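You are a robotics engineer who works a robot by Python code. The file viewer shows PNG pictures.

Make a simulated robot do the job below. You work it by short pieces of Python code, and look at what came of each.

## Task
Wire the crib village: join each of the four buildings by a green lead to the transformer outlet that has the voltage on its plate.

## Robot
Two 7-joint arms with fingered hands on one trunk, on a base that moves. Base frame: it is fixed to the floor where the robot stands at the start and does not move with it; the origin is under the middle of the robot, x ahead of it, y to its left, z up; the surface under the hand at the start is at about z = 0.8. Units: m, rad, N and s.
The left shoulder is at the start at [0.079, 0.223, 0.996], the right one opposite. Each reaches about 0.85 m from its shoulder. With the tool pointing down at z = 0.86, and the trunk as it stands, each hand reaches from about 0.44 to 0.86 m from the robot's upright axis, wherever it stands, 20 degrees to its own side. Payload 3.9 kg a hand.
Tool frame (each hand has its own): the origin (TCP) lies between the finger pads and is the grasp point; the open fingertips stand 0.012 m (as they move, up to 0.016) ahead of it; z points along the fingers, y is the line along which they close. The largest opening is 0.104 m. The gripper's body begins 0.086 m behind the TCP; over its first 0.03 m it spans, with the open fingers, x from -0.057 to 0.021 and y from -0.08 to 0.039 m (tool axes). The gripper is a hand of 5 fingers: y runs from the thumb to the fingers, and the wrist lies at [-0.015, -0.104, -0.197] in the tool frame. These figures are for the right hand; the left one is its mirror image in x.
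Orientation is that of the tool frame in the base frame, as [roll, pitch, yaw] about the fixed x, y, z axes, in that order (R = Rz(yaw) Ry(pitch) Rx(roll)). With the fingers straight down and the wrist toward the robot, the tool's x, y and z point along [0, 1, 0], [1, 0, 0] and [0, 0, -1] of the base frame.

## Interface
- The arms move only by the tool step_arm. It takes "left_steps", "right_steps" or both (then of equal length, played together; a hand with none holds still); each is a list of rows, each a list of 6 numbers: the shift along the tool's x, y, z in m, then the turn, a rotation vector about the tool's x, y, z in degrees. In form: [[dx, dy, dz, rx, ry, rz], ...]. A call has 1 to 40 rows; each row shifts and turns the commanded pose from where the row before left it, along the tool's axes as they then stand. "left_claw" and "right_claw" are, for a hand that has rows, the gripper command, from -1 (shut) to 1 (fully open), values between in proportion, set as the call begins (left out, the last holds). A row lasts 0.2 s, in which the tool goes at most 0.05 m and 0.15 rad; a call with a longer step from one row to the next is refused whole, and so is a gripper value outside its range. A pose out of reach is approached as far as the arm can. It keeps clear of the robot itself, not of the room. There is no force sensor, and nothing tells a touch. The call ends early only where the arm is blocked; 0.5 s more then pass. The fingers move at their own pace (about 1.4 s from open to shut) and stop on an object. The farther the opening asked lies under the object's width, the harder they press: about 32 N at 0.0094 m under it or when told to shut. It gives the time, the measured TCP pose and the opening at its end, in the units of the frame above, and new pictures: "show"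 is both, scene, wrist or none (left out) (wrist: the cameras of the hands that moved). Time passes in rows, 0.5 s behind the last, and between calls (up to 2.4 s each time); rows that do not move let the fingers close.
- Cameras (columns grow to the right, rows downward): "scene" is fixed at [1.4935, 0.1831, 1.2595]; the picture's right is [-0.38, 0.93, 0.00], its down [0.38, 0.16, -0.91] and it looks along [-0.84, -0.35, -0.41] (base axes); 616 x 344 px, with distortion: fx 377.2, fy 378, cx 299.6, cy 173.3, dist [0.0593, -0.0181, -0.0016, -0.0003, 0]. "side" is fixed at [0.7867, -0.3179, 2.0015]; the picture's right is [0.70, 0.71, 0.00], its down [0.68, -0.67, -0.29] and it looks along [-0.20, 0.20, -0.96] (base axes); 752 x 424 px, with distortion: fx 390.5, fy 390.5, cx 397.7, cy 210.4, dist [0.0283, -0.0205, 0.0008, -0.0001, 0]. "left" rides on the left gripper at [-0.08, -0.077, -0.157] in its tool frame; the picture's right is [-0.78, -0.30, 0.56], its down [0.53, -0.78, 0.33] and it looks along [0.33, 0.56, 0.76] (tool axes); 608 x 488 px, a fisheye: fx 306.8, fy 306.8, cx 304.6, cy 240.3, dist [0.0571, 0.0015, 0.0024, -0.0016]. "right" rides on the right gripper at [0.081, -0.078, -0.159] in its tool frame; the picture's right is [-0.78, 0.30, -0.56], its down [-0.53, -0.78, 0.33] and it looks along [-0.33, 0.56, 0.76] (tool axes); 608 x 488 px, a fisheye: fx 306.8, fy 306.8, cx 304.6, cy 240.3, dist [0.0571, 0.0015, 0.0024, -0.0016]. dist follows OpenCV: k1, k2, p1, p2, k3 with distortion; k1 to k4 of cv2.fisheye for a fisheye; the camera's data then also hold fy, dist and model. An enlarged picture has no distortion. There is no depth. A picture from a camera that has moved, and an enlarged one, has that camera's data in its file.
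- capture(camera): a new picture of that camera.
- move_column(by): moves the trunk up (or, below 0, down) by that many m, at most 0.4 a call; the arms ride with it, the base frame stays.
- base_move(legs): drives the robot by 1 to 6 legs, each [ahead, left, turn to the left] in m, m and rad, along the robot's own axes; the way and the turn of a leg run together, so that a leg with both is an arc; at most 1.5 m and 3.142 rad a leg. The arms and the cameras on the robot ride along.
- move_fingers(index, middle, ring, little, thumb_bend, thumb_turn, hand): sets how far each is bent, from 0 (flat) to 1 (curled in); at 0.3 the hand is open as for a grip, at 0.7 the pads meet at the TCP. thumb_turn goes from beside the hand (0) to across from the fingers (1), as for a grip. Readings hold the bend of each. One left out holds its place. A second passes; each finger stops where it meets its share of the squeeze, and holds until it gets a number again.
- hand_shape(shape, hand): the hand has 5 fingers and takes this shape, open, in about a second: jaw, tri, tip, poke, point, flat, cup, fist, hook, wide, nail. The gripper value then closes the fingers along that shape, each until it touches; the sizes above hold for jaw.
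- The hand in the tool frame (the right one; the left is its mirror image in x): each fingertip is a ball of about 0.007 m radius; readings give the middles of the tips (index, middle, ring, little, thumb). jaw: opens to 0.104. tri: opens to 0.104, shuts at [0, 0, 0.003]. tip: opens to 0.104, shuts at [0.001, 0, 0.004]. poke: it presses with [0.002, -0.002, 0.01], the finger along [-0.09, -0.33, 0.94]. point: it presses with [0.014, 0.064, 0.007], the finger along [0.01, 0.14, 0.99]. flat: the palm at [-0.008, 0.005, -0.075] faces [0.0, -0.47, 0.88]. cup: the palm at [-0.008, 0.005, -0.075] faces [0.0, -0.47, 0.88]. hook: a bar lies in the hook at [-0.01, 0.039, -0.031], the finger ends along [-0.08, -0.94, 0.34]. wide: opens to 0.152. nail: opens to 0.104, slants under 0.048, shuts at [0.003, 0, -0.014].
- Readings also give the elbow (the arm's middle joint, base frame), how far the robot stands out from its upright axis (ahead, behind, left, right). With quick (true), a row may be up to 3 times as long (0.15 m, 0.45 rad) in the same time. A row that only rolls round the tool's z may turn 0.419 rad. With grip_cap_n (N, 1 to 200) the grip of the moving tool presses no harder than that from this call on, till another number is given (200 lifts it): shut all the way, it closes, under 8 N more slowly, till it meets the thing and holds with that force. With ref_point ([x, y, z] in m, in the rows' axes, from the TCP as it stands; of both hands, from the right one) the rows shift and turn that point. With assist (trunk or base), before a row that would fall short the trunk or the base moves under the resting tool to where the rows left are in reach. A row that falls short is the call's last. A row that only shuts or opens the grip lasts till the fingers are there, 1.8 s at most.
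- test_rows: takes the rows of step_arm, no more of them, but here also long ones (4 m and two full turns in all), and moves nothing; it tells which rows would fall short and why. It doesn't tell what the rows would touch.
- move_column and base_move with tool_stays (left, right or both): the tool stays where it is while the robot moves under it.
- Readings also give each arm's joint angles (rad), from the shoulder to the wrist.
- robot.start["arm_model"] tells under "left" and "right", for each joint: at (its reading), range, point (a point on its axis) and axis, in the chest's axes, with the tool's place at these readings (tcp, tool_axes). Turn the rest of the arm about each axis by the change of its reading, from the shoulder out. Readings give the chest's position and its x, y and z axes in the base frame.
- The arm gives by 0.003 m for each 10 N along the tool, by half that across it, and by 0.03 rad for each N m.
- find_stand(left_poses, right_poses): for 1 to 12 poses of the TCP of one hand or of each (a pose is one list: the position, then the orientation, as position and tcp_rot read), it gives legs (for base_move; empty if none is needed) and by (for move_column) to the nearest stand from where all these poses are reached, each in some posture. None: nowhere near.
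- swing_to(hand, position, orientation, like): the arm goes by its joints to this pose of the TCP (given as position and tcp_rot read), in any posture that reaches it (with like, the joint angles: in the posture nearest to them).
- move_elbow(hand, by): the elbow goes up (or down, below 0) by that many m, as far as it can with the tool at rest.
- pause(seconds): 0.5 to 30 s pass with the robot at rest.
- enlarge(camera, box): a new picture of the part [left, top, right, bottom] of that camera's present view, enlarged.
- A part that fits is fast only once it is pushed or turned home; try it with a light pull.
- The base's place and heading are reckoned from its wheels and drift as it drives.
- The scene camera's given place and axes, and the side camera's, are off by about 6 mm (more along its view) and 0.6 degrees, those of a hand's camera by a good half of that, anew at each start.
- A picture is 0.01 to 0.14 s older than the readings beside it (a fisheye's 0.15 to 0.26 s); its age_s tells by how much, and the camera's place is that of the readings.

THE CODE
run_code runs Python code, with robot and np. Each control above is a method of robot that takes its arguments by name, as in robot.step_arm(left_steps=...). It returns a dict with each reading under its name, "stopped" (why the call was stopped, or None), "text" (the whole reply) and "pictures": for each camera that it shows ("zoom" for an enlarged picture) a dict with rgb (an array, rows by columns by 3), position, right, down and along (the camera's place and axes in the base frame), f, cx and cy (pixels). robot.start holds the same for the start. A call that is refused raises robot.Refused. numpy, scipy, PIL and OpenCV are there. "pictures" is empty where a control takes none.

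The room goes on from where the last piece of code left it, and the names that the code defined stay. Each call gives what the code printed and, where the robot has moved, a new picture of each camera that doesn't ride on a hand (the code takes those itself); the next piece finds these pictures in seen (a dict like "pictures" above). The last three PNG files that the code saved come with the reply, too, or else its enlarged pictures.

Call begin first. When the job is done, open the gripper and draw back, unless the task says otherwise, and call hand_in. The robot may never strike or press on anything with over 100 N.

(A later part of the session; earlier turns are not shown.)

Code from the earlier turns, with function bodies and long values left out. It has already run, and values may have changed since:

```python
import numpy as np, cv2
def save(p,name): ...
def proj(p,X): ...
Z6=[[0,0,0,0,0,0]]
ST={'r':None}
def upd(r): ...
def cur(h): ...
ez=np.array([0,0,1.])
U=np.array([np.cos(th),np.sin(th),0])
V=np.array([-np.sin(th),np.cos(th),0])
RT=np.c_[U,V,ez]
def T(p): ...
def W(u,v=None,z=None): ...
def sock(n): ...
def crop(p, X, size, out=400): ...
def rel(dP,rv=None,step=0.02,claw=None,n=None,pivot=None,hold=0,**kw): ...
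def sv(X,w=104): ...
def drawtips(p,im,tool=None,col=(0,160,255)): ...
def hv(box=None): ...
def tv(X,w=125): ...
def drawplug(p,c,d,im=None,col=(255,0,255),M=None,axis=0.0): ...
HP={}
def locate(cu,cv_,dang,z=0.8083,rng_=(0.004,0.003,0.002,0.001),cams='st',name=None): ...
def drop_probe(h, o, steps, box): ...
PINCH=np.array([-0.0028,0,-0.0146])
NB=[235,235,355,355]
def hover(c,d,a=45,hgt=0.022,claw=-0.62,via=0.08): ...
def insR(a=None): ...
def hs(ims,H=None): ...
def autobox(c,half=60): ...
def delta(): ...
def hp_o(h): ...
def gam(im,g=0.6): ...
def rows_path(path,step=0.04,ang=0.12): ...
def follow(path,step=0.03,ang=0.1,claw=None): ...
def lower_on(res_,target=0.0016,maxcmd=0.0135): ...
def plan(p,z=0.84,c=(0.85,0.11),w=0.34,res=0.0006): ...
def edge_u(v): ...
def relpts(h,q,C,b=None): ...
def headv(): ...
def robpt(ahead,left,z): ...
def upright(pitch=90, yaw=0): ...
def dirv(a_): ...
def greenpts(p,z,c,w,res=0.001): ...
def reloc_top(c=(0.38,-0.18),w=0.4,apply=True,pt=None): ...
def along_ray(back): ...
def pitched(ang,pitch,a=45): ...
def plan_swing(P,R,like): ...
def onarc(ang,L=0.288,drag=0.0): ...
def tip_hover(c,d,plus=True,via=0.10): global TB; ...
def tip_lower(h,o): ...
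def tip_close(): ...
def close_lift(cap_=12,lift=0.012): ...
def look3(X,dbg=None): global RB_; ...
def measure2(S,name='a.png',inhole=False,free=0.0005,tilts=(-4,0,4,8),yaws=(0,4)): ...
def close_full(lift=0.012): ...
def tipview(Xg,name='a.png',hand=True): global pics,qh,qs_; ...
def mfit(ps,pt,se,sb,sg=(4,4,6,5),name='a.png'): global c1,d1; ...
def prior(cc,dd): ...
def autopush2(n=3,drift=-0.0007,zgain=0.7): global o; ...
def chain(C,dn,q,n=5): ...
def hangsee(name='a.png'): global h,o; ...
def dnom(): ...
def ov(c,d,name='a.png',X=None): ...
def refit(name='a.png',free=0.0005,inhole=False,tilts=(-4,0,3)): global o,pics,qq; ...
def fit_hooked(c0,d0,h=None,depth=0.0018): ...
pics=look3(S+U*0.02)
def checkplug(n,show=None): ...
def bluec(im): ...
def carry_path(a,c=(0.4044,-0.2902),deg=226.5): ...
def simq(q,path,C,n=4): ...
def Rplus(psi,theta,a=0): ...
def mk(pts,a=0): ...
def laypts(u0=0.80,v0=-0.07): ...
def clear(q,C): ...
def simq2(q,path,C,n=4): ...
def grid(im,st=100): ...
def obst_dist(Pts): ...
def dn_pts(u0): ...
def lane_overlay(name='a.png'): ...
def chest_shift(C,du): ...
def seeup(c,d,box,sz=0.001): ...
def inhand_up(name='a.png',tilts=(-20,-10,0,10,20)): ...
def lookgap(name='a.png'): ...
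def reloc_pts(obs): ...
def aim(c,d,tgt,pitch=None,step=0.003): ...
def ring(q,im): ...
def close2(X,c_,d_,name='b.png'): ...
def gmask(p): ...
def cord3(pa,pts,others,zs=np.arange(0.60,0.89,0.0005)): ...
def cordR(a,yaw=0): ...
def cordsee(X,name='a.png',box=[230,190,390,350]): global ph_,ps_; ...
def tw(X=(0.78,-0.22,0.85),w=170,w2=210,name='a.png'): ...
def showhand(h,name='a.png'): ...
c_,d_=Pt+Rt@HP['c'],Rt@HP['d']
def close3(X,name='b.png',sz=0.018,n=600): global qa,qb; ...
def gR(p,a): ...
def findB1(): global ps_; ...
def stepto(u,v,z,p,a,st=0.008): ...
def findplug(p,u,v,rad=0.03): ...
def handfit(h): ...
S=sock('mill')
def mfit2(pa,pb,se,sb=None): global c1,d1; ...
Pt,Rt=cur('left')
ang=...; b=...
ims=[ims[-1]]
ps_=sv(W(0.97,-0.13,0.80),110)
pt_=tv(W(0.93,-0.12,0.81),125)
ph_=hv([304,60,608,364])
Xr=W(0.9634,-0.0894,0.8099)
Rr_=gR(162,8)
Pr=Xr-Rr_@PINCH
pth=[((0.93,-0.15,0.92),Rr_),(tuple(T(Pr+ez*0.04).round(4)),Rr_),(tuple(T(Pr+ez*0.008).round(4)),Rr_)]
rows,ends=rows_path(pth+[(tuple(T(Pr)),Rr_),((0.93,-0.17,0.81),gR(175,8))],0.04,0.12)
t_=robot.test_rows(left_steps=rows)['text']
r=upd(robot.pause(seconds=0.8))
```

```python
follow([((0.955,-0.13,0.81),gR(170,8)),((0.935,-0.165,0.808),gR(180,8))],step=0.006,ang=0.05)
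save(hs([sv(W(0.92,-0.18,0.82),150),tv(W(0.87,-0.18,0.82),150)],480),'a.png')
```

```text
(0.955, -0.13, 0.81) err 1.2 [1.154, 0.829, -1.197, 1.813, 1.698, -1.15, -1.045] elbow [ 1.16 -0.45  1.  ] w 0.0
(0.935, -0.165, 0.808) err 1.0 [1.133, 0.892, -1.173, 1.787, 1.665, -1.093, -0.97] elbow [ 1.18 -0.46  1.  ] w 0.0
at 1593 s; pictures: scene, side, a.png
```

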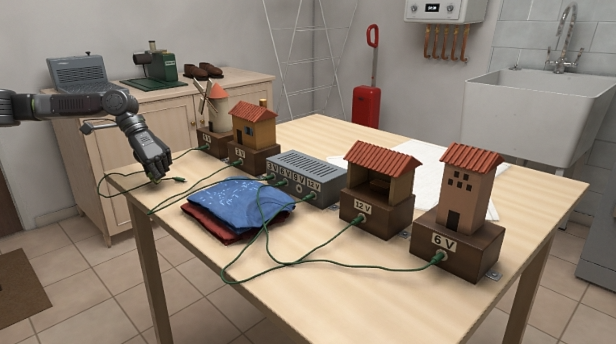

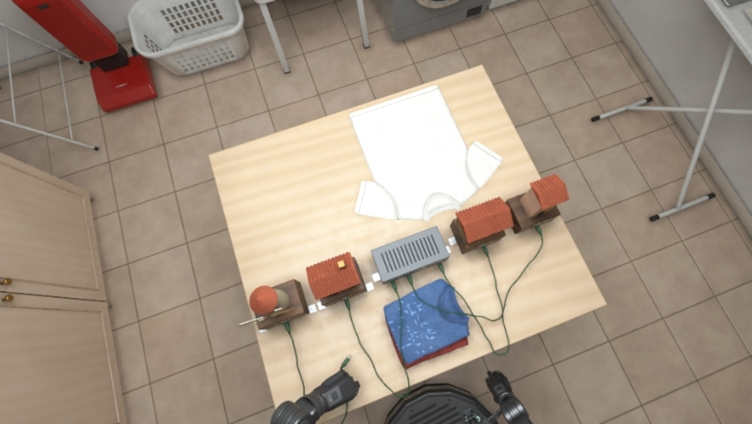

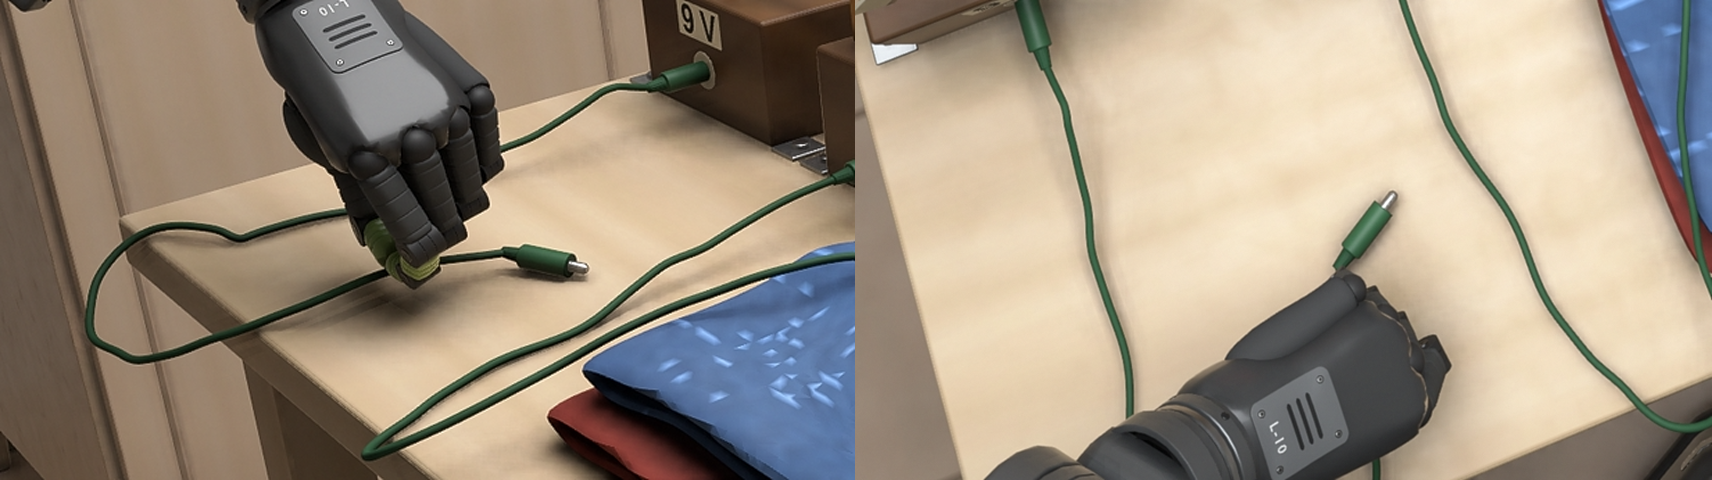

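```python
follow([((0.956,-0.157,0.803),gR(180,8)),((0.958,-0.156,0.797),gR(180,8))],step=0.004,ang=0.05)
r=upd(robot.step_arm(left_steps=Z6*2,left_claw=-0.62)); print(r['left_grip_width'])
rel(ez*0.02,step=0.005); rel(ez*0.05,step=0.015)
follow([((0.90,-0.26,0.95),gR(185,35))])
pt_=tv(W(0.89,-0.16,0.82),150); save(hs([sv(W(0.92,-0.18,0.82),150),pt_],480),'a.png')
b,ang=findplug(pt_,0.89,-0.14,0.035); print(b,ang)
S=sock('T9'); print(T(S))
rows,ends=rows_path([((b[0],b[1],0.86),gR(ang,46)),((b[0],b[1],0.80),gR(ang,46)),((0.88,-0.13,0.90),gR(170,45)),((0.83,0.05,0.90),insR(44.5)),((0.755,0.162,0.89),insR(44.5)),((0.738,0.162,0.826),insR(44.5)),((0.716,0.162,0.826),insR(44.5))],0.05,0.15)
print(ends,robot.test_rows(left_steps=rows)['text'][:300])
```

```text
(0.956, -0.157, 0.803) err 0.9 [1.105, 0.922, -1.175, 1.871, 1.639, -1.065, -0.918] elbow [ 1.19 -0.46  1.  ] w 0.0
(0.958, -0.156, 0.797) err 1.0 [1.094, 0.918, -1.183, 1.871, 1.627, -1.059, -0.915] elbow [ 1.2  -0.46  1.  ] w 0.0
0.0208
(0.9, -0.26, 0.95) err 2.0 [1.182, 1.218, -0.951, 1.986, 1.674, -0.944, -1.105] elbow [ 1.26 -0.51  1.06] w 0.0208
code409:7: RuntimeWarning: Mean of empty slice.
  c_=Xs.mean(0); w_,v_=np.linalg.eigh(np.cov((Xs-c_).T)); return c_,np.degrees(np.arctan2(v_[1,1],v_[0,1]))%180
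numpy/_core/_methods.py:144: RuntimeWarning: invalid value encountered in scalar divide
  ret = ret.dtype.type(ret / rcount)
numpy/lib/_function_base_impl.py:571: RuntimeWarning: Mean of empty slice.
  avg = a.mean(axis, **keepdims_kw)
numpy/_core/_methods.py:136: RuntimeWarning: invalid value encountered in divide
  ret = um.true_divide(
code409:7: RuntimeWarning: Degrees of freedom <= 0 for slice
  c_=Xs.mean(0); w_,v_=np.linalg.eigh(np.cov((Xs-c_).T)); return c_,np.degrees(np.arctan2(v_[1,1],v_[0,1]))%180
numpy/lib/_function_base_impl.py:2914: RuntimeWarning: divide by zero encountered in divide
  c *= np.true_divide(1, fact)
numpy/lib/_function_base_impl.py:2914: RuntimeWarning: invalid value encountered in multiply
  c *= np.true_divide(1, fact)
Traceback (most recent call last):
  File "code449", line 6, in <module>
    b,ang=findplug(pt_,0.89,-0.14,0.035); print(b,ang)
          ~~~~~~~~^^^^^^^^^^^^^^^^^^^^^^
  File "code409", line 7, in findplug
    c_=Xs.mean(0); w_,v_=np.linalg.eigh(np.cov((Xs-c_).T)); return c_,np.degrees(np.arctan2(v_[1,1],v_[0,1]))%180
                         ~~~~~~~~~~~~~~^^^^^^^^^^^^^^^^^^^
numpy.linalg.LinAlgError: 0-dimensional array given. Array must be at least two-dimensional
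at 1601 s; pictures: scene, side, a.png
```

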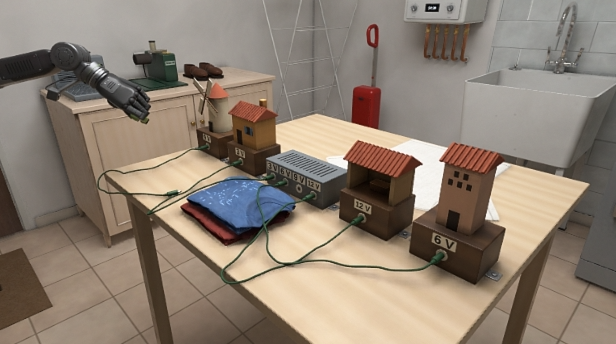

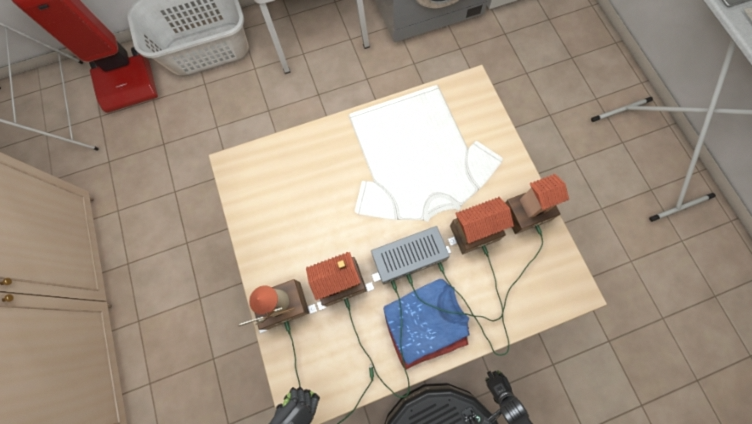

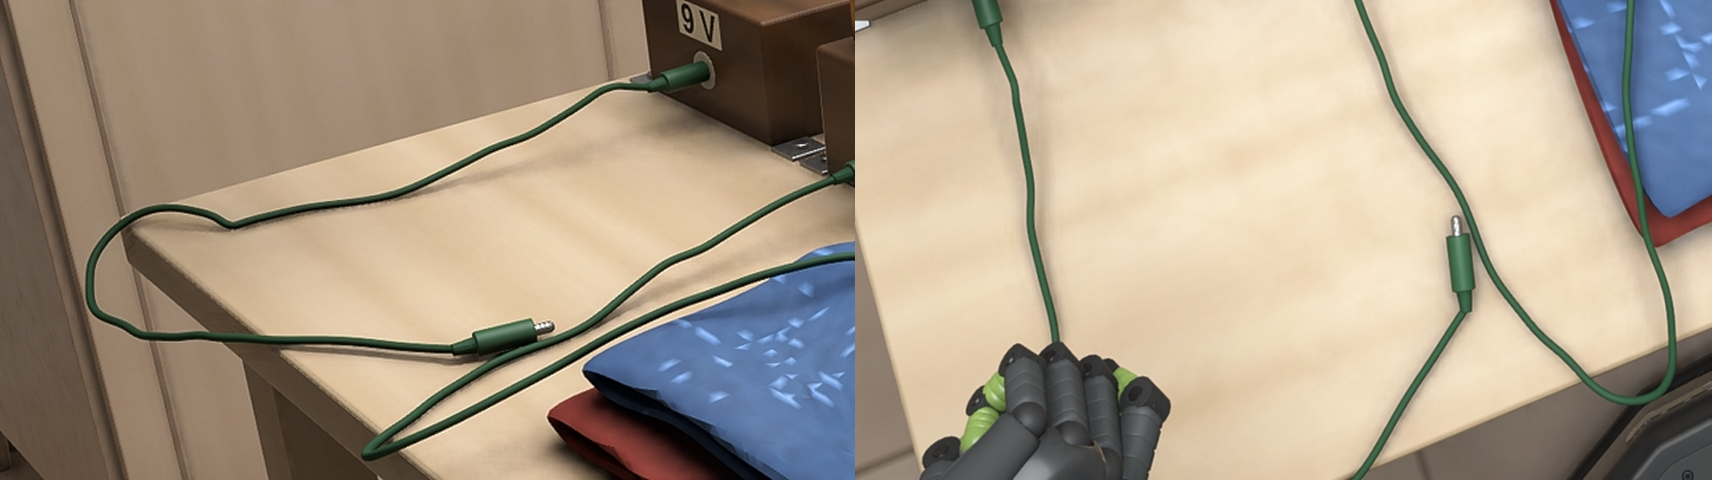

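```python
k=pt_['rgb'].shape[0]/480
cord3(pt_,[((x-855)*k,y*k) for x,y in ((1455,322),(1437,350),(1420,376),(1403,403))],[sv(W(0.96,-0.12,0.81),104)],zs=np.arange(0.795,0.83,0.0003))
```

```text
(526.25, 282.42083333333335) [(0.8083, [0.9549, -0.0957])] []
(510.4625, 306.9791666666667) [(0.8079, [0.9637, -0.1083])] []
(495.5520833333333, 329.7833333333333) [(0.8078, [0.9718, -0.12])] []
(480.64166666666665, 353.46458333333334) [(0.8083, [0.9802, -0.1317])] []
at 1601 s; pictures: 2724_zoom.png
```

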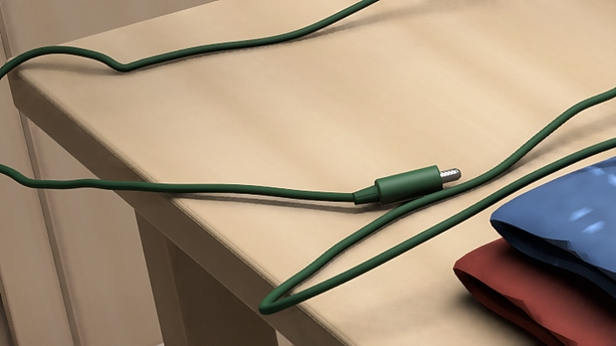

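```python
Xr=W(0.9718,-0.12,0.8099); Rr_=gR(133,8); Pr=Xr-Rr_@PINCH
pth=[((0.94,-0.17,0.90),gR(150,12)),(tuple(T(Pr+ez*0.04).round(4)),Rr_),(tuple(T(Pr+ez*0.008).round(4)),Rr_)]
rows,ends=rows_path(pth+[(tuple(T(Pr)),Rr_),((0.86,-0.18,0.86),gR(170,8))],0.04,0.12); t_=robot.test_rows(left_steps=rows)['text']; print(t_[:100])
if t_.startswith('every'):
    follow(pth[:2],claw=-0.66); follow(pth[2:],step=0.008)
    a1=hv([230,190,390,350]); a1=drawtips(a1,gam(a1['rgb'],0.7))
    rel(-ez*0.0085,step=0.003,hold=1); print(T(cur('left')[0]))
    r=upd(robot.step_arm(left_steps=Z6,left_claw=-1,grip_cap_n=5)); r=upd(robot.pause(seconds=0.8)); print(r['left_grip_width'])
    rel(ez*0.02-V*0.008,step=0.005,hold=1)
    a2=hv([230,190,390,350]); a2=drawtips(a2,gam(a2['rgb'],0.7))
    save(hs([a1,a2,sv(W(0.95,-0.13,0.82),104)['rgb']],420),'a.png')
```

```text
every row is in reach
left fingertips at the last pose, as now bent (base frame): [[0.711, -0.523, 0
(0.94, -0.17, 0.9) err 0.6 [1.306, 0.827, -1.091, 1.679, 1.946, -1.485, -1.429] elbow [ 1.15 -0.45  1.03] w 0.017
(np.float64(0.9685), np.float64(-0.1165), np.float64(0.8358)) err 0.2 [1.257, 0.653, -1.21, 1.628, 1.895, -1.55, -1.581] elbow [ 1.12 -0.4   1.  ] w 0.017
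(np.float64(0.9685), np.float64(-0.1165), np.float64(0.8038)) err 1.3 [1.203, 0.644, -1.225, 1.602, 1.854, -1.518, -1.632] elbow [ 1.12 -0.4   0.99] w 0.017
[ 0.9695 -0.1177  0.7945]
0.0
at 1612 s; pictures: scene, side, a.png
```

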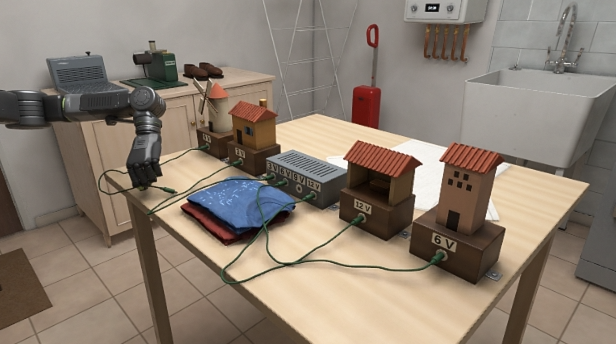

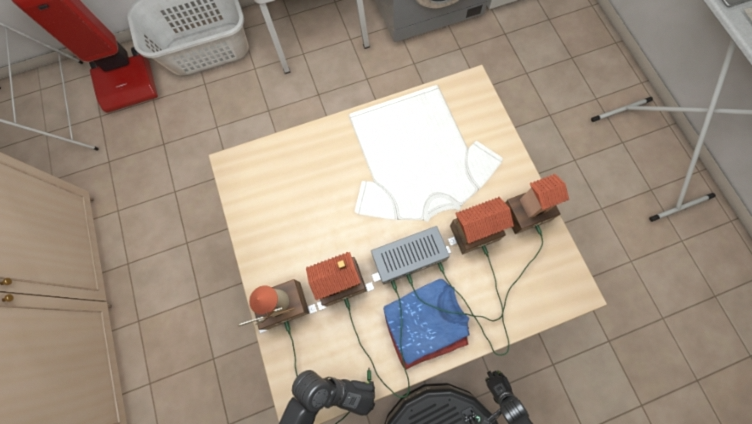

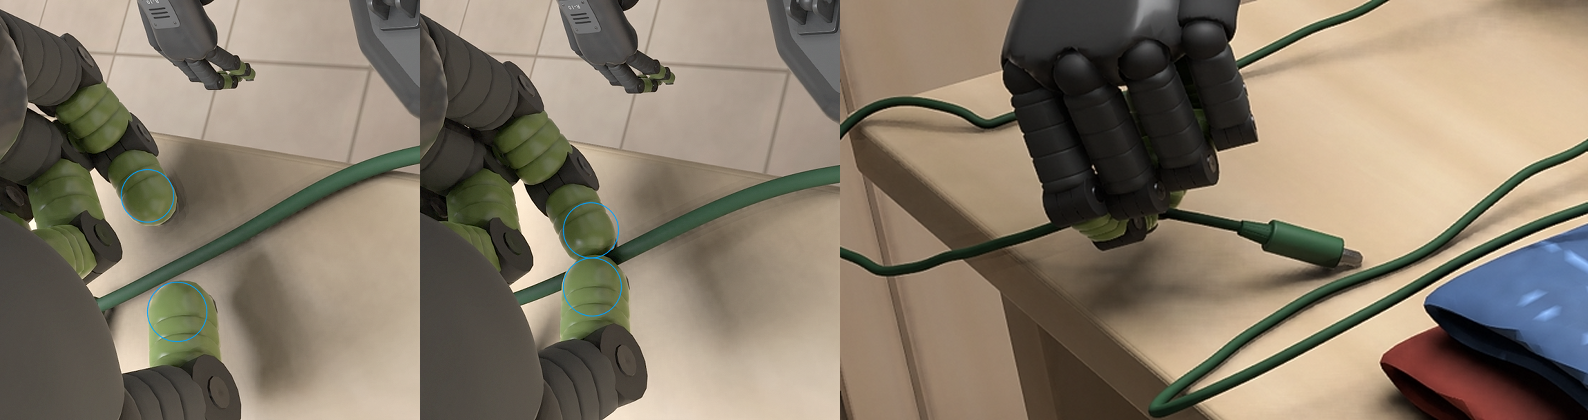

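```python
follow([((0.96,-0.14,0.862),gR(138,8)),((0.89,-0.175,0.862),gR(155,8)),((0.825,-0.19,0.862),gR(168,8))],step=0.008,ang=0.05)
a1=sv(W(0.88,-0.2,0.83),150)
follow([((0.83,-0.19,0.843),gR(168,8)),((0.85,-0.19,0.832),gR(168,8)),((0.868,-0.19,0.815),gR(168,8)),((0.875,-0.19,0.799),gR(168,8))],step=0.005)
save(hs([a1,sv(W(0.88,-0.2,0.83),150)],480),'a.png')
```

```text
(0.96, -0.14, 0.862) err 2.1 [1.288, 0.71, -1.169, 1.632, 1.937, -1.564, -1.538] elbow [ 1.13 -0.42  1.02] w 0.0
(0.89, -0.175, 0.862) err 1.4 [1.325, 0.705, -1.161, 1.412, 1.908, -1.492, -1.475] elbow [ 1.12 -0.42  1.03] w 0.0
(0.825, -0.19, 0.862) err 1.7 [1.363, 0.602, -1.14, 1.15, 1.848, -1.447, -1.433] elbow [ 1.1  -0.39  1.03] w 0.0
(0.83, -0.19, 0.843) err 2.2 [1.321, 0.616, -1.14, 1.175, 1.836, -1.417, -1.445] elbow [ 1.1  -0.4   1.02] w 0.0
(0.85, -0.19, 0.832) err 2.5 [1.297, 0.677, -1.164, 1.281, 1.848, -1.37, -1.41] elbow [ 1.12 -0.41  1.02] w 0.0
(0.868, -0.19, 0.815) err 0.7 [1.239, 0.726, -1.162, 1.374, 1.831, -1.319, -1.388] elbow [ 1.14 -0.42  1.01] w 0.0
(0.875, -0.19, 0.799) err 1.1 [1.206, 0.735, -1.164, 1.389, 1.822, -1.299, -1.405] elbow [ 1.14 -0.43  1.  ] w 0.0
at 1624 s; pictures: scene, side, a.png
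```

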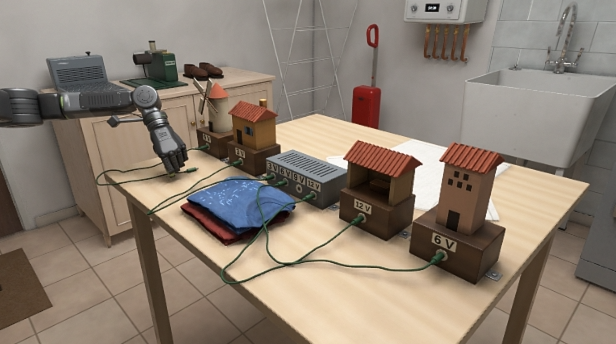

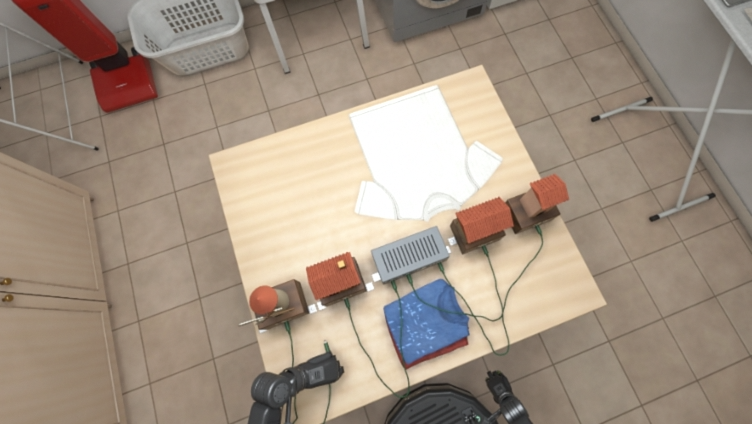

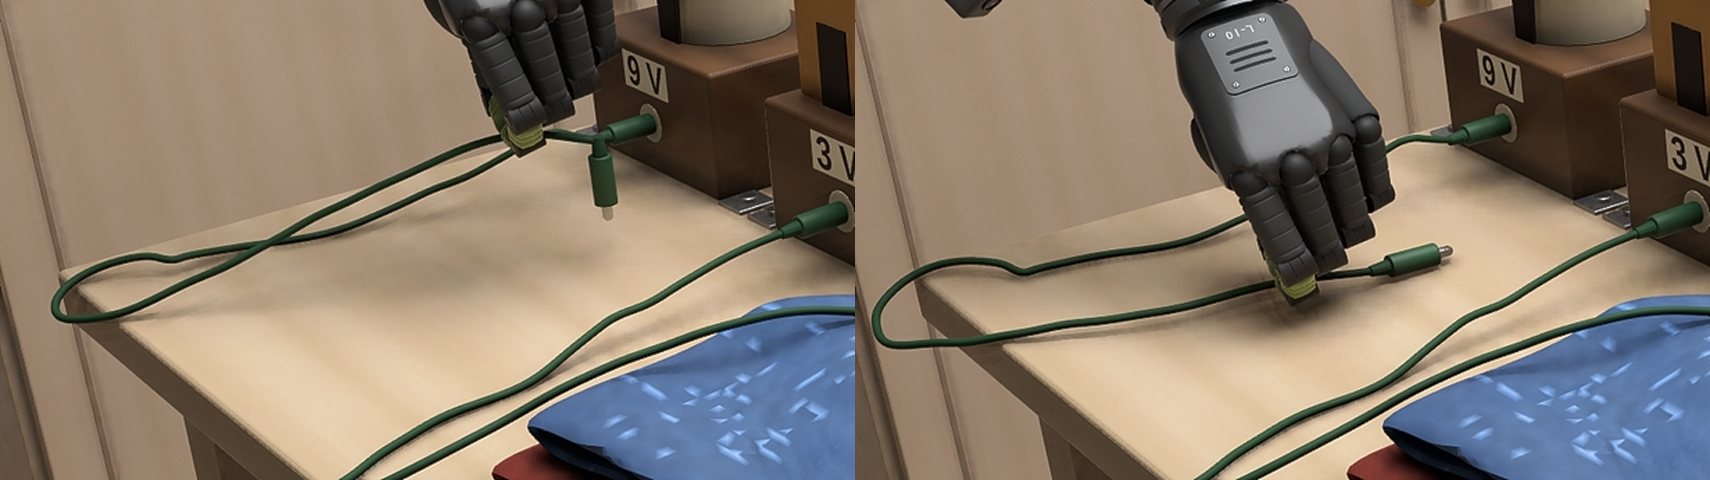

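```python
rel(-ez*0.003,step=0.003); upd(robot.pause(seconds=3))
r=upd(robot.step_arm(left_steps=Z6*2,left_claw=-0.62)); print(r['left_grip_width']); upd(robot.pause(seconds=1))
rel(ez*0.02,step=0.004); rel(ez*0.05,step=0.015)
follow([((0.90,-0.26,0.95),gR(185,35))])
pt_=tv(W(0.85,-0.17,0.82),150); save(hs([sv(W(0.90,-0.18,0.82),150),pt_],480),'a.png')
```

```text
0.02
(0.9, -0.26, 0.95) err 3.0 [1.196, 1.215, -0.962, 1.974, 1.679, -0.944, -1.121] elbow [ 1.26 -0.51  1.06] w 0.02
at 1635 s; pictures: scene, side, a.png
```

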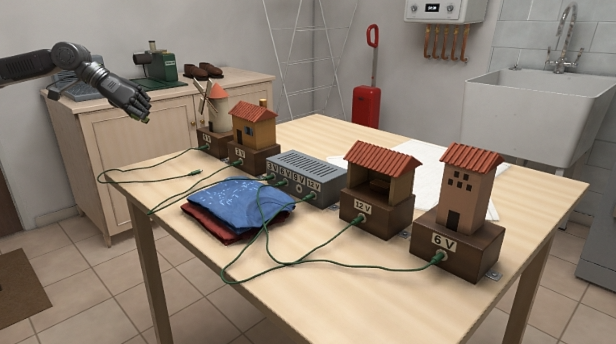

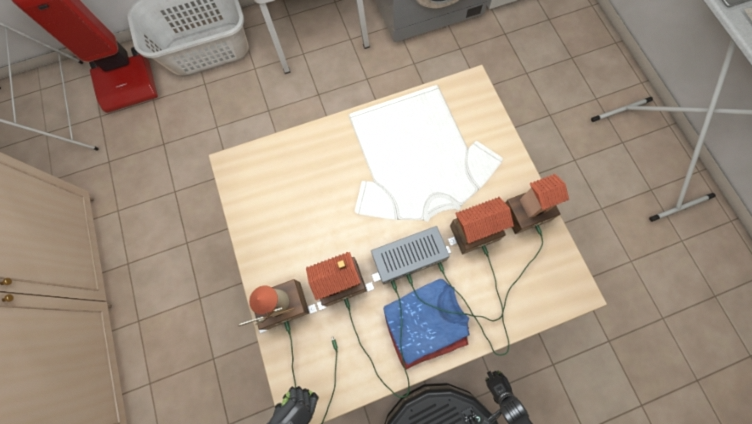

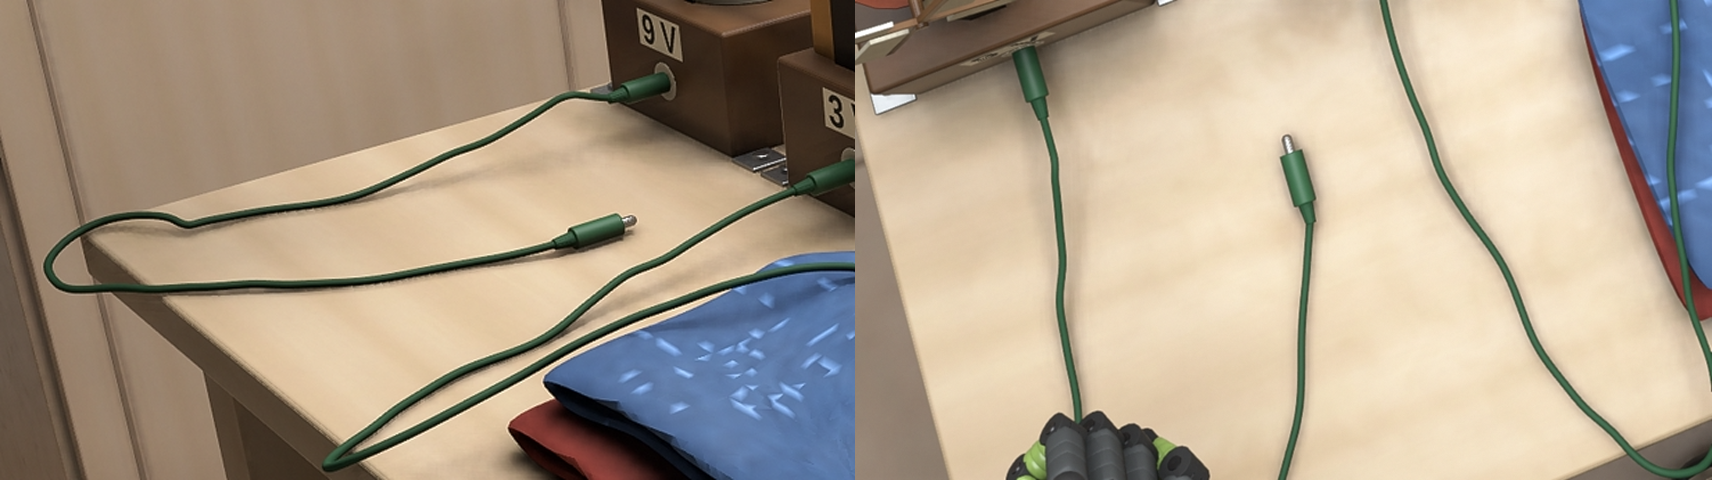

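```python
b,ang=findplug(pt_,0.815,-0.16,0.035); print(b,ang)
c,d=locate(b[0],b[1],ang,cams='st')
S=sock('T9'); print(T(S))
pth=[((b[0],b[1],0.86),gR(ang,46)),((b[0],b[1],0.80),gR(ang,46)),((0.83,-0.13,0.90),gR(180,45)),((0.82,0.05,0.91),insR(44.5)),((0.755,0.162,0.89),insR(44.5)),((0.738,0.162,0.826),insR(44.5)),((0.716,0.162,0.826),insR(44.5))]
rows,ends=rows_path(pth,0.05,0.15)
print(ends,robot.test_rows(left_steps=rows)['text'][:300])
save(hs([sv(S+U*0.04,104),tv(S+U*0.05-V*0.02,125)],500),'a.png')
```

```text
[ 0.8234 -0.1574] 178.2544626414492
plug [ 0.8226 -0.1574  0.8081] dir 178.7 [32, 55] med 0.26
[0.715  0.16   0.8308]
[4, 6, 9, 13, 16, 18, 19] every row is in reach
left fingertips at the last pose, as now bent (base frame): [[0.708, -0.153, 0.835], [0.715, -0.178, 0.866], [0.707, -0.179, 0.884], [0.704, -0.178, 0.897], [0.695, -0.186, 0.836]]
at 1635 s; pictures: scene, side, a.png
```

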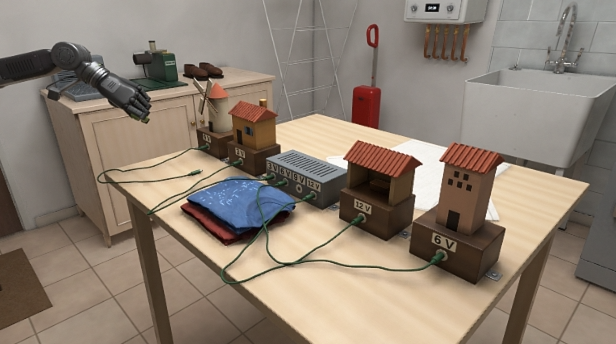

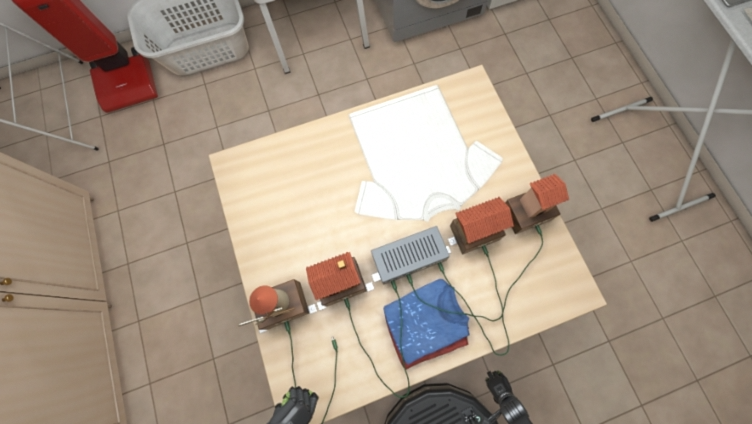

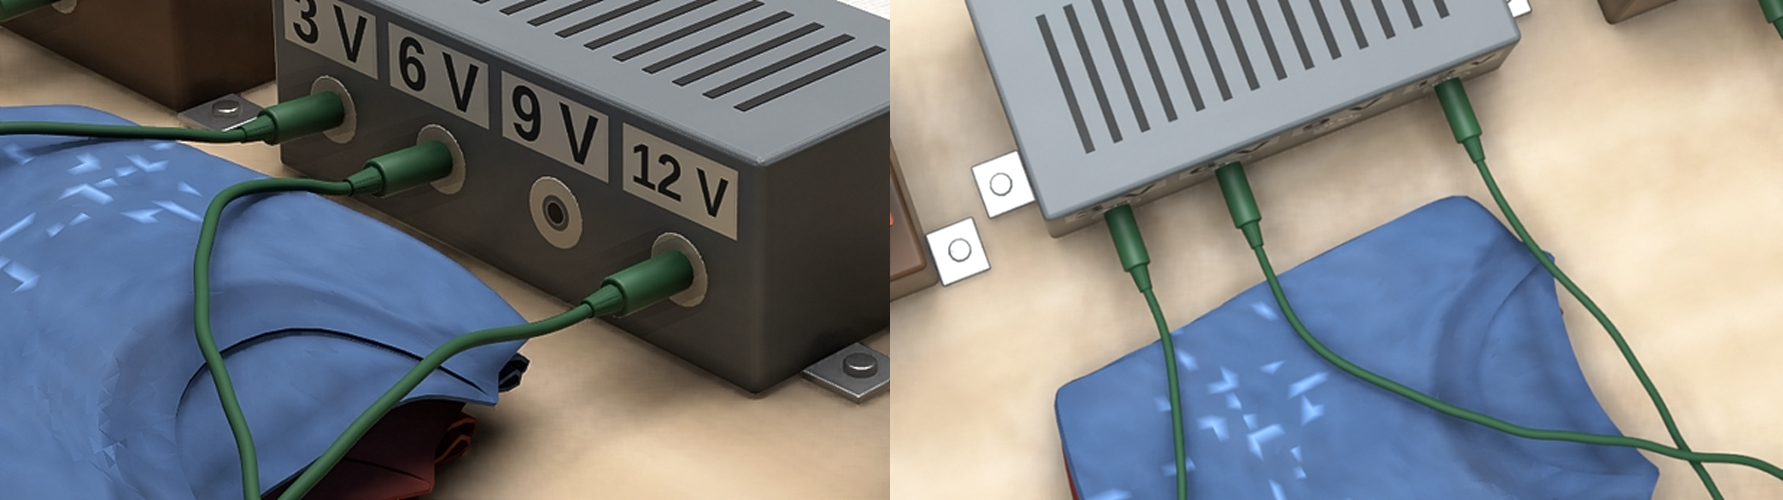

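```python
follow([((0.88,-0.02,0.95),insR(44.5))])
pt2=tv(S+U*0.05-V*0.02,125); ph_=hv(autobox(S+U*0.04,70)); ps2=sv(S+U*0.04,104)
a=pt2['rgb'].astype(int); blue=(a[...,2]>a[...,0]+30)
for v in (0.12,0.14,0.16,0.18):
    for z in (0.833,):
        for u in np.arange(0.73,0.80,0.0005):
            x,y=np.round(proj(pt2,W(u,v,z))).astype(int)
            if blue[y,x]: print(v,'edge u',round(u,4)); break
cord3(pt2,[((x-891)*421/500,y*421/500) for x,y in ((1262,258),(1280,300),(1305,340),(1350,372),(1400,395))],[ph_,ps2],zs=np.arange(0.82,0.87,0.0003))
im=gam(ph_['rgb'],0.7)
for z,col in ((0.8308,(255,0,255)),(0.842,(255,255,0))):
    cv2.polylines(im,[np.round([proj(ph_,W(u,0.16,z)) for u in np.arange(0.715,0.80,0.005)]).astype(np.int32)],False,col,1)
    for u in (0.75,0.76,0.77): cv2.circle(im,tuple(np.round(proj(ph_,W(u,0.16,z))).astype(int).tolist()),2,col,-1)
save(im,'a.png')
```

```text
(0.88, -0.02, 0.95) err 2.7 [1.307, 0.618, -1.162, 2.072, 0.941, -1.018, -0.482] elbow [ 1.11 -0.4   1.01] w 0.02
0.12 edge u 0.7645
0.14 edge u 0.7625
0.16 edge u 0.761
0.18 edge u 0.76
(312.382, 217.236) [(0.8344, [0.7558, 0.1093])] [[0.8356, 0.8606]]
(327.538, 252.6) [(0.843, [0.7749, 0.1093])] [[0.844, 0.863]]
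(348.588, 286.28) [(0.8494, [0.7938, 0.1125])] [[0.8496, 0.8665]]
(386.478, 313.224) [(0.8546, [0.8123, 0.1244])] [[0.8513]]
(428.578, 332.59) [(0.8571, [0.8279, 0.1396])] [[0.8218, 0.8477]]
at 1637 s; pictures: scene, side, a.png
```

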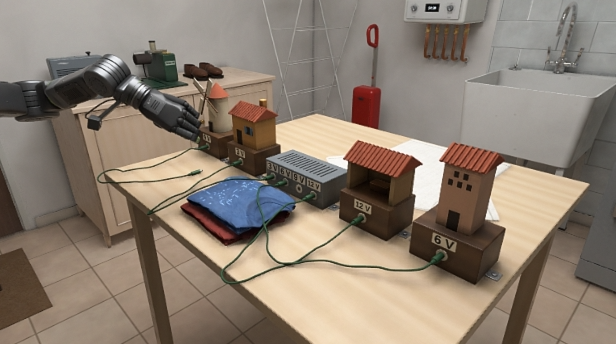

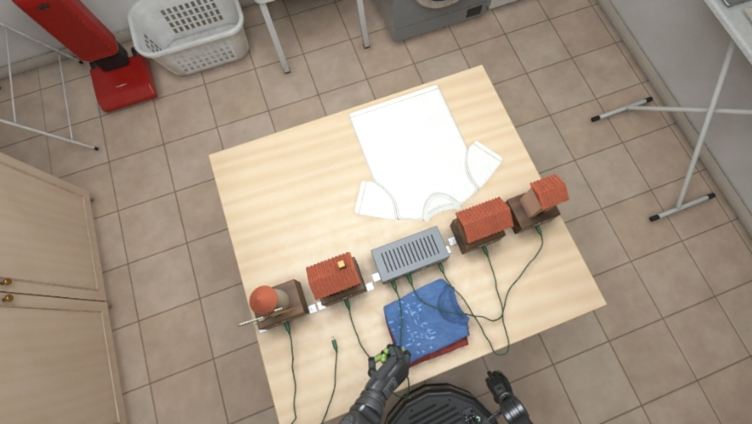

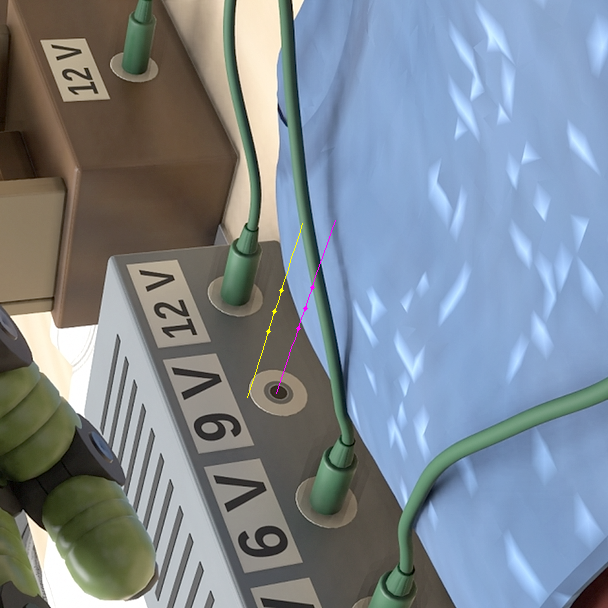

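```python
print(T(c),T(S),sock('T9'))
ok=follow([((0.87,-0.10,0.94),gR(180,44)),((0.85,-0.18,0.92),gR(180,44))],claw=-0.62)
c,d=locate(0.8226,-0.1574,178.7,cams='st')
print(T(c),d@RT)
```

```text
[ 0.8226 -0.1574  0.8081] [0.715  0.16   0.8308] [ 0.6884 -0.1663  0.8308]
(0.87, -0.1, 0.94) err 1.7 [1.257, 0.846, -1.124, 2.058, 1.143, -0.873, -0.728] elbow [ 1.16 -0.45  1.02] w 0.02
(0.85, -0.18, 0.92) err 2.0 [1.204, 1.0, -1.091, 1.922, 1.445, -0.775, -1.105] elbow [ 1.2  -0.48  1.03] w 0.0201
plug [ 0.8226 -0.1574  0.8081] dir 178.6 [32, 55] med 0.27
[ 0.8226 -0.1574  0.8081] [-0.9997  0.0237 -0.008 ]
at 1640 s; pictures: scene, side, 2771_zoom.png, 2772_zoom.png
```

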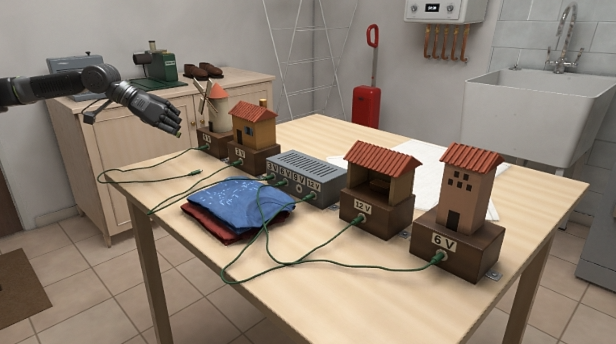

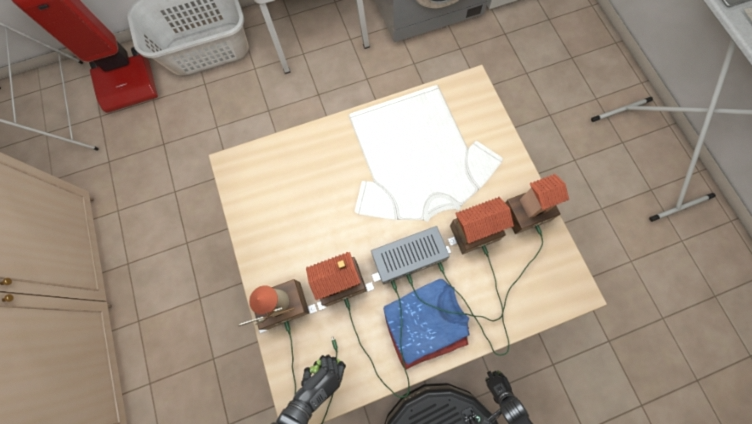

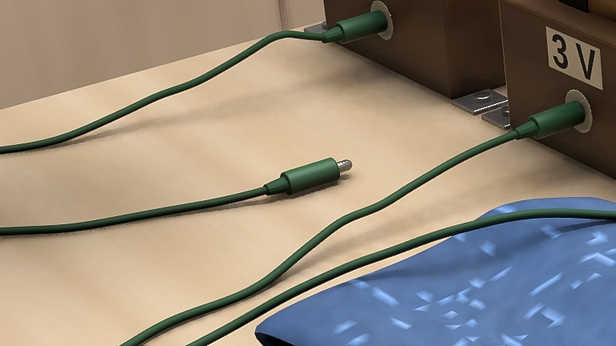

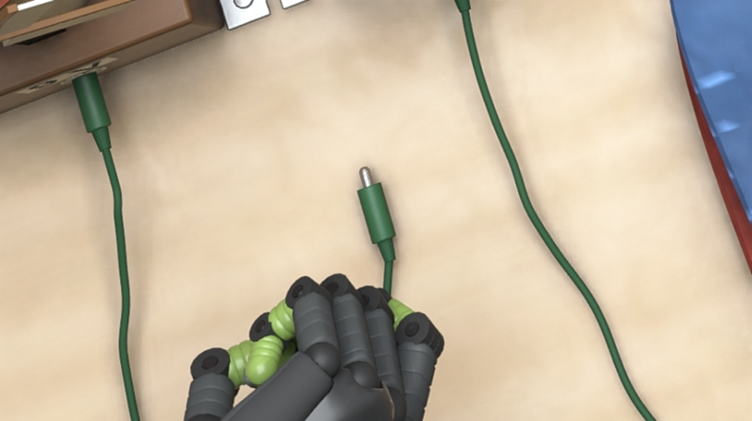

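```python
res_=hover(c,d,46,via=0.06)
h=lower_on(res_)
```

```text
left at [ 0.665  -0.4979  0.8592] err [-0.8126  0.5721 -0.7822] ang [-0.07  0.1   0.37] w 0.0201 q [1.141, 0.878, -1.171, 1.784, 1.347, -0.641, -1.166]
left at [ 0.6667 -0.4994  0.8235] err [ 0.8874 -0.9279  1.5178] ang [-0.02 -0.11 -0.17] w 0.0201 q [1.075, 0.864, -1.189, 1.74, 1.351, -0.574, -1.239]
apparent shift [ 0.6 -0.9 -0.7] [23] pinch off [-6.3  1.1 24.4]
pinch off [-4.6  0.2  7.9] [18]
  cmd 3.0 got 1.4 side [ 0.2 -0.5  0.2] [17] z 0.8036
  cmd 3.0 got 3.1 side [ 0.1 -0.2  0.1] [19] z 0.8025
  cmd 1.8 got 1.4 side [-0.   0.2 -0. ] [19] z 0.7997
  cmd 1.0 got 0.7 side [ 0.  -0.1  0. ] [16] z 0.7995
  cmd 1.0 got 0.1 side [-0.   0.1 -0. ] [15] z 0.7996
  cmd 1.0 got 0.0 side [-0.  0. -0.] [15] z 0.7996
delta 2.3 back 4.5 side 0.1 cmd 0.010752832912695739
at 1648 s; pictures: scene, side, a.png
```

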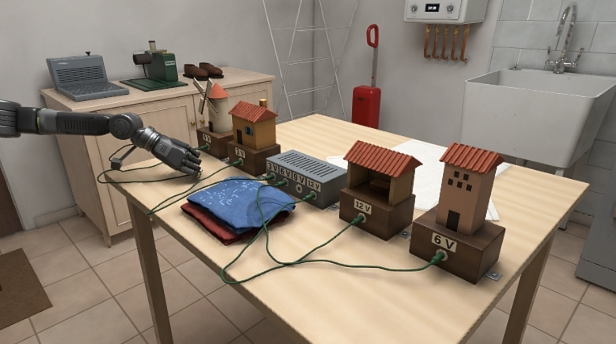

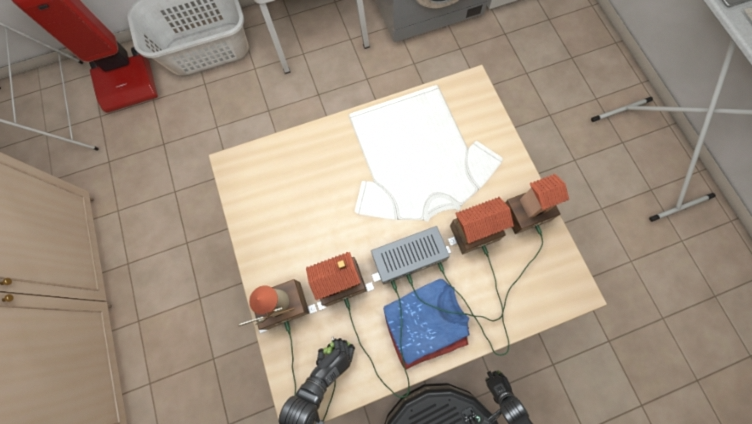

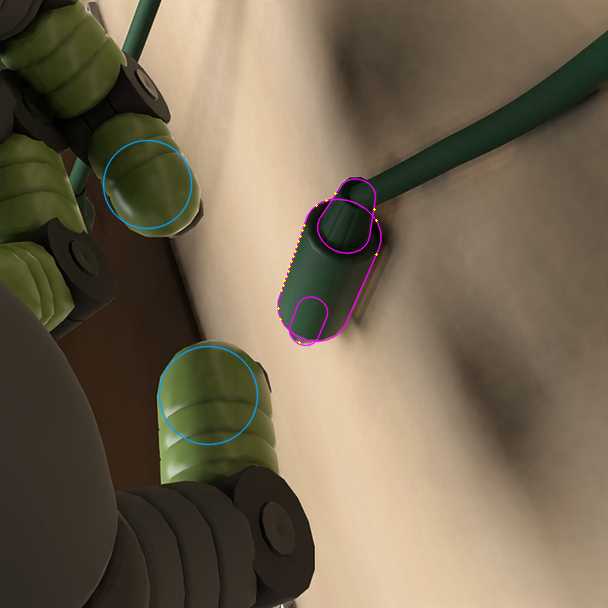

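```python
h,q_,o2=drop_probe(h,hp_o(h),[0.001],NB)
print(delta())
r=upd(robot.step_arm(left_steps=Z6,left_claw=-1,grip_cap_n=8)); r=upd(robot.pause(seconds=0.8)); print(r['left_grip_width'],np.array(r['left_fingertips'])[[0,4]].tolist())
r=rel([0,0,0.012],step=0.004,hold=1); print(ST['r']['left_grip_width'],np.array(ST['r']['left_fingertips'])[[0,4]].tolist())
HP['c'],HP['d']=np.array([0.0005,-0.0035,-0.0076]),unit([0.728,-0.07,0.68])
Pt,Rt=cur('left'); c_,d_=Pt+Rt@HP['c'],Rt@HP['d']
pics=look3(c_)
ims=[]
for p in pics:
    q=crop(p,c_,0.06,500); q['rgb']=gam(q['rgb'],0.7); ims.append(drawplug(q,c_,d_))
save(np.hstack(ims),'a.png')
```

```text
cmd 1.0 got -0.0 side [ 0.1 -0.2  0.1] [17] z 0.7997
delta 1.2 back 4.1 side 0.1
0.0093 [[-0.003, 0.0114, -0.0132], [-0.0034, -0.0117, -0.0158]]
0.0075 [[-0.0032, 0.0098, -0.0118], [-0.0032, -0.0133, -0.0168]]
Traceback (most recent call last):
  File "code459", line 5, in <module>
    HP['c'],HP['d']=np.array([0.0005,-0.0035,-0.0076]),unit([0.728,-0.07,0.68])
                                                       ^^^^
NameError: name 'unit' is not defined
at 1651 s; pictures: scene, side, 2794_zoom.png
```

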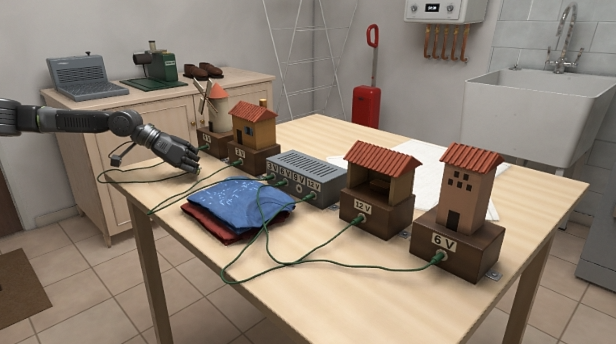

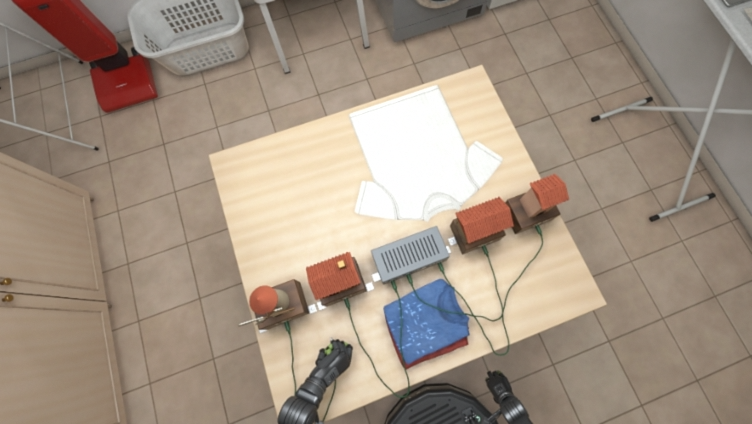

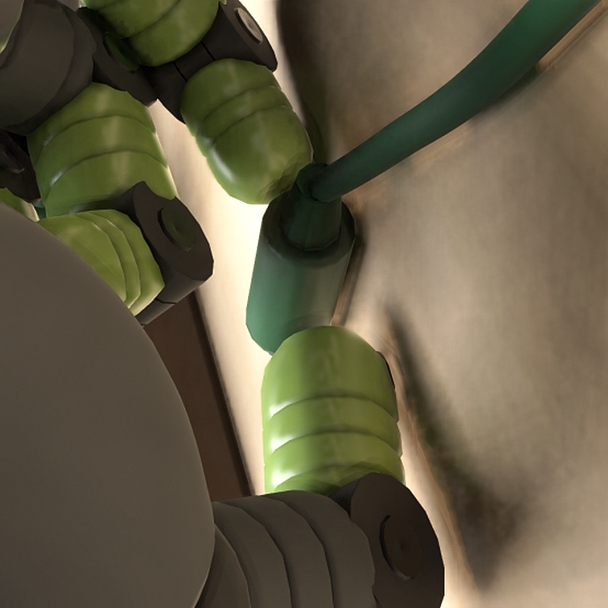

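```python
def unit(v): v=np.array(v,float); return v/np.linalg.norm(v)
HP['c'],HP['d']=np.array([0.0005,-0.0035,-0.0076]),unit([0.728,-0.07,0.68])
Pt,Rt=cur('left'); c_,d_=Pt+Rt@HP['c'],Rt@HP['d']
pics=look3(c_)
ims=[]
for p in pics:
    q=crop(p,c_,0.06,500); q['rgb']=gam(q['rgb'],0.7); ims.append(drawplug(q,c_,d_))
save(np.hstack(ims),'a.png'); print(T(c_),d_@RT,ST['r']['left_grip_width'])
```

```text
reg shift [ 1.1 -1.6 -0.2] rot [-0.03 -0.01  0.02] n [152, 0] inl 152 med 0.31
[ 0.8212 -0.1613  0.8129] [-0.9977 -0.0441  0.0516] 0.0075
at 1651 s; pictures: a.png
```

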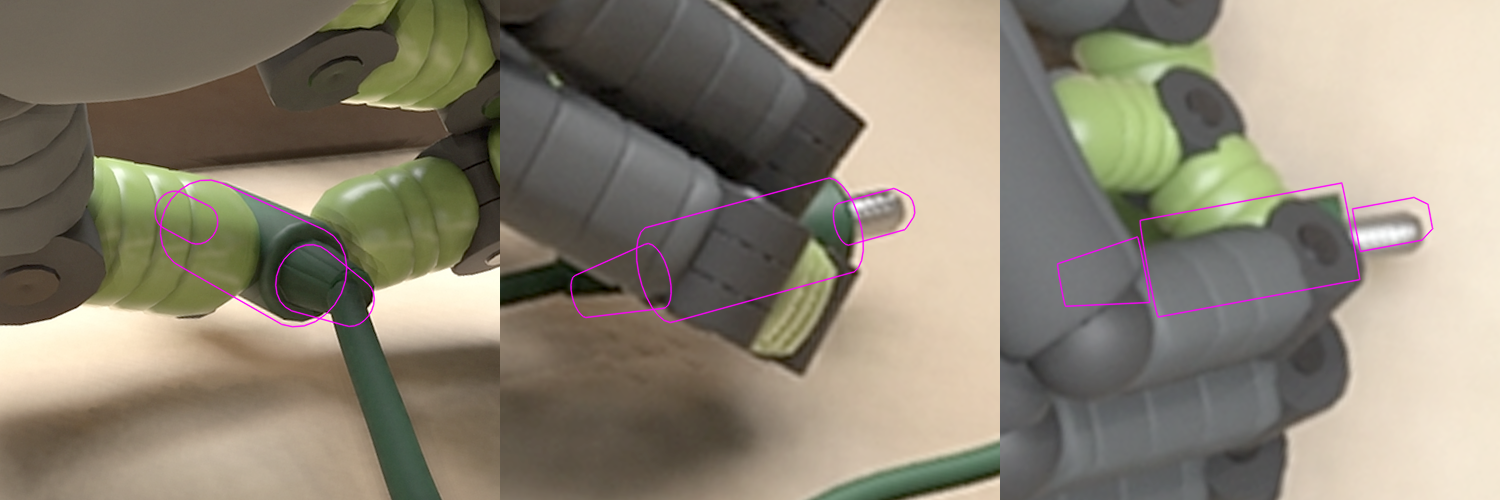

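```python
Ri=insR(44.5)
ok=follow([((0.825,-0.155,0.86),gR(179,45)),((0.83,-0.13,0.90),gR(180,44.5)),((0.825,-0.04,0.905),Ri)],step=0.015,ang=0.06)
print(ST['r']['left_grip_width'],np.array(ST['r']['left_fingertips'])[[0,4]].tolist())
save(hs([sv(W(0.88,-0.12,0.83),300),tv(W(0.88,-0.12,0.83),300)],500),'a.png')
```

```text
(0.825, -0.155, 0.86) err 1.9 [1.122, 0.892, -1.15, 1.819, 1.33, -0.66, -1.138] elbow [ 1.18 -0.46  1.  ] w 0.0075
(0.83, -0.13, 0.9) err 2.7 [1.197, 0.845, -1.129, 1.878, 1.248, -0.768, -0.962] elbow [ 1.17 -0.45  1.01] w 0.0074
(0.825, -0.04, 0.905) err 0.8 [1.236, 0.613, -1.178, 1.854, 1.004, -0.852, -0.71] elbow [ 1.11 -0.39  1.  ] w 0.0077
0.0077 [[-0.0041, 0.0102, -0.0137], [-0.0023, -0.0129, -0.0166]]
at 1656 s; pictures: scene, side, a.png
```

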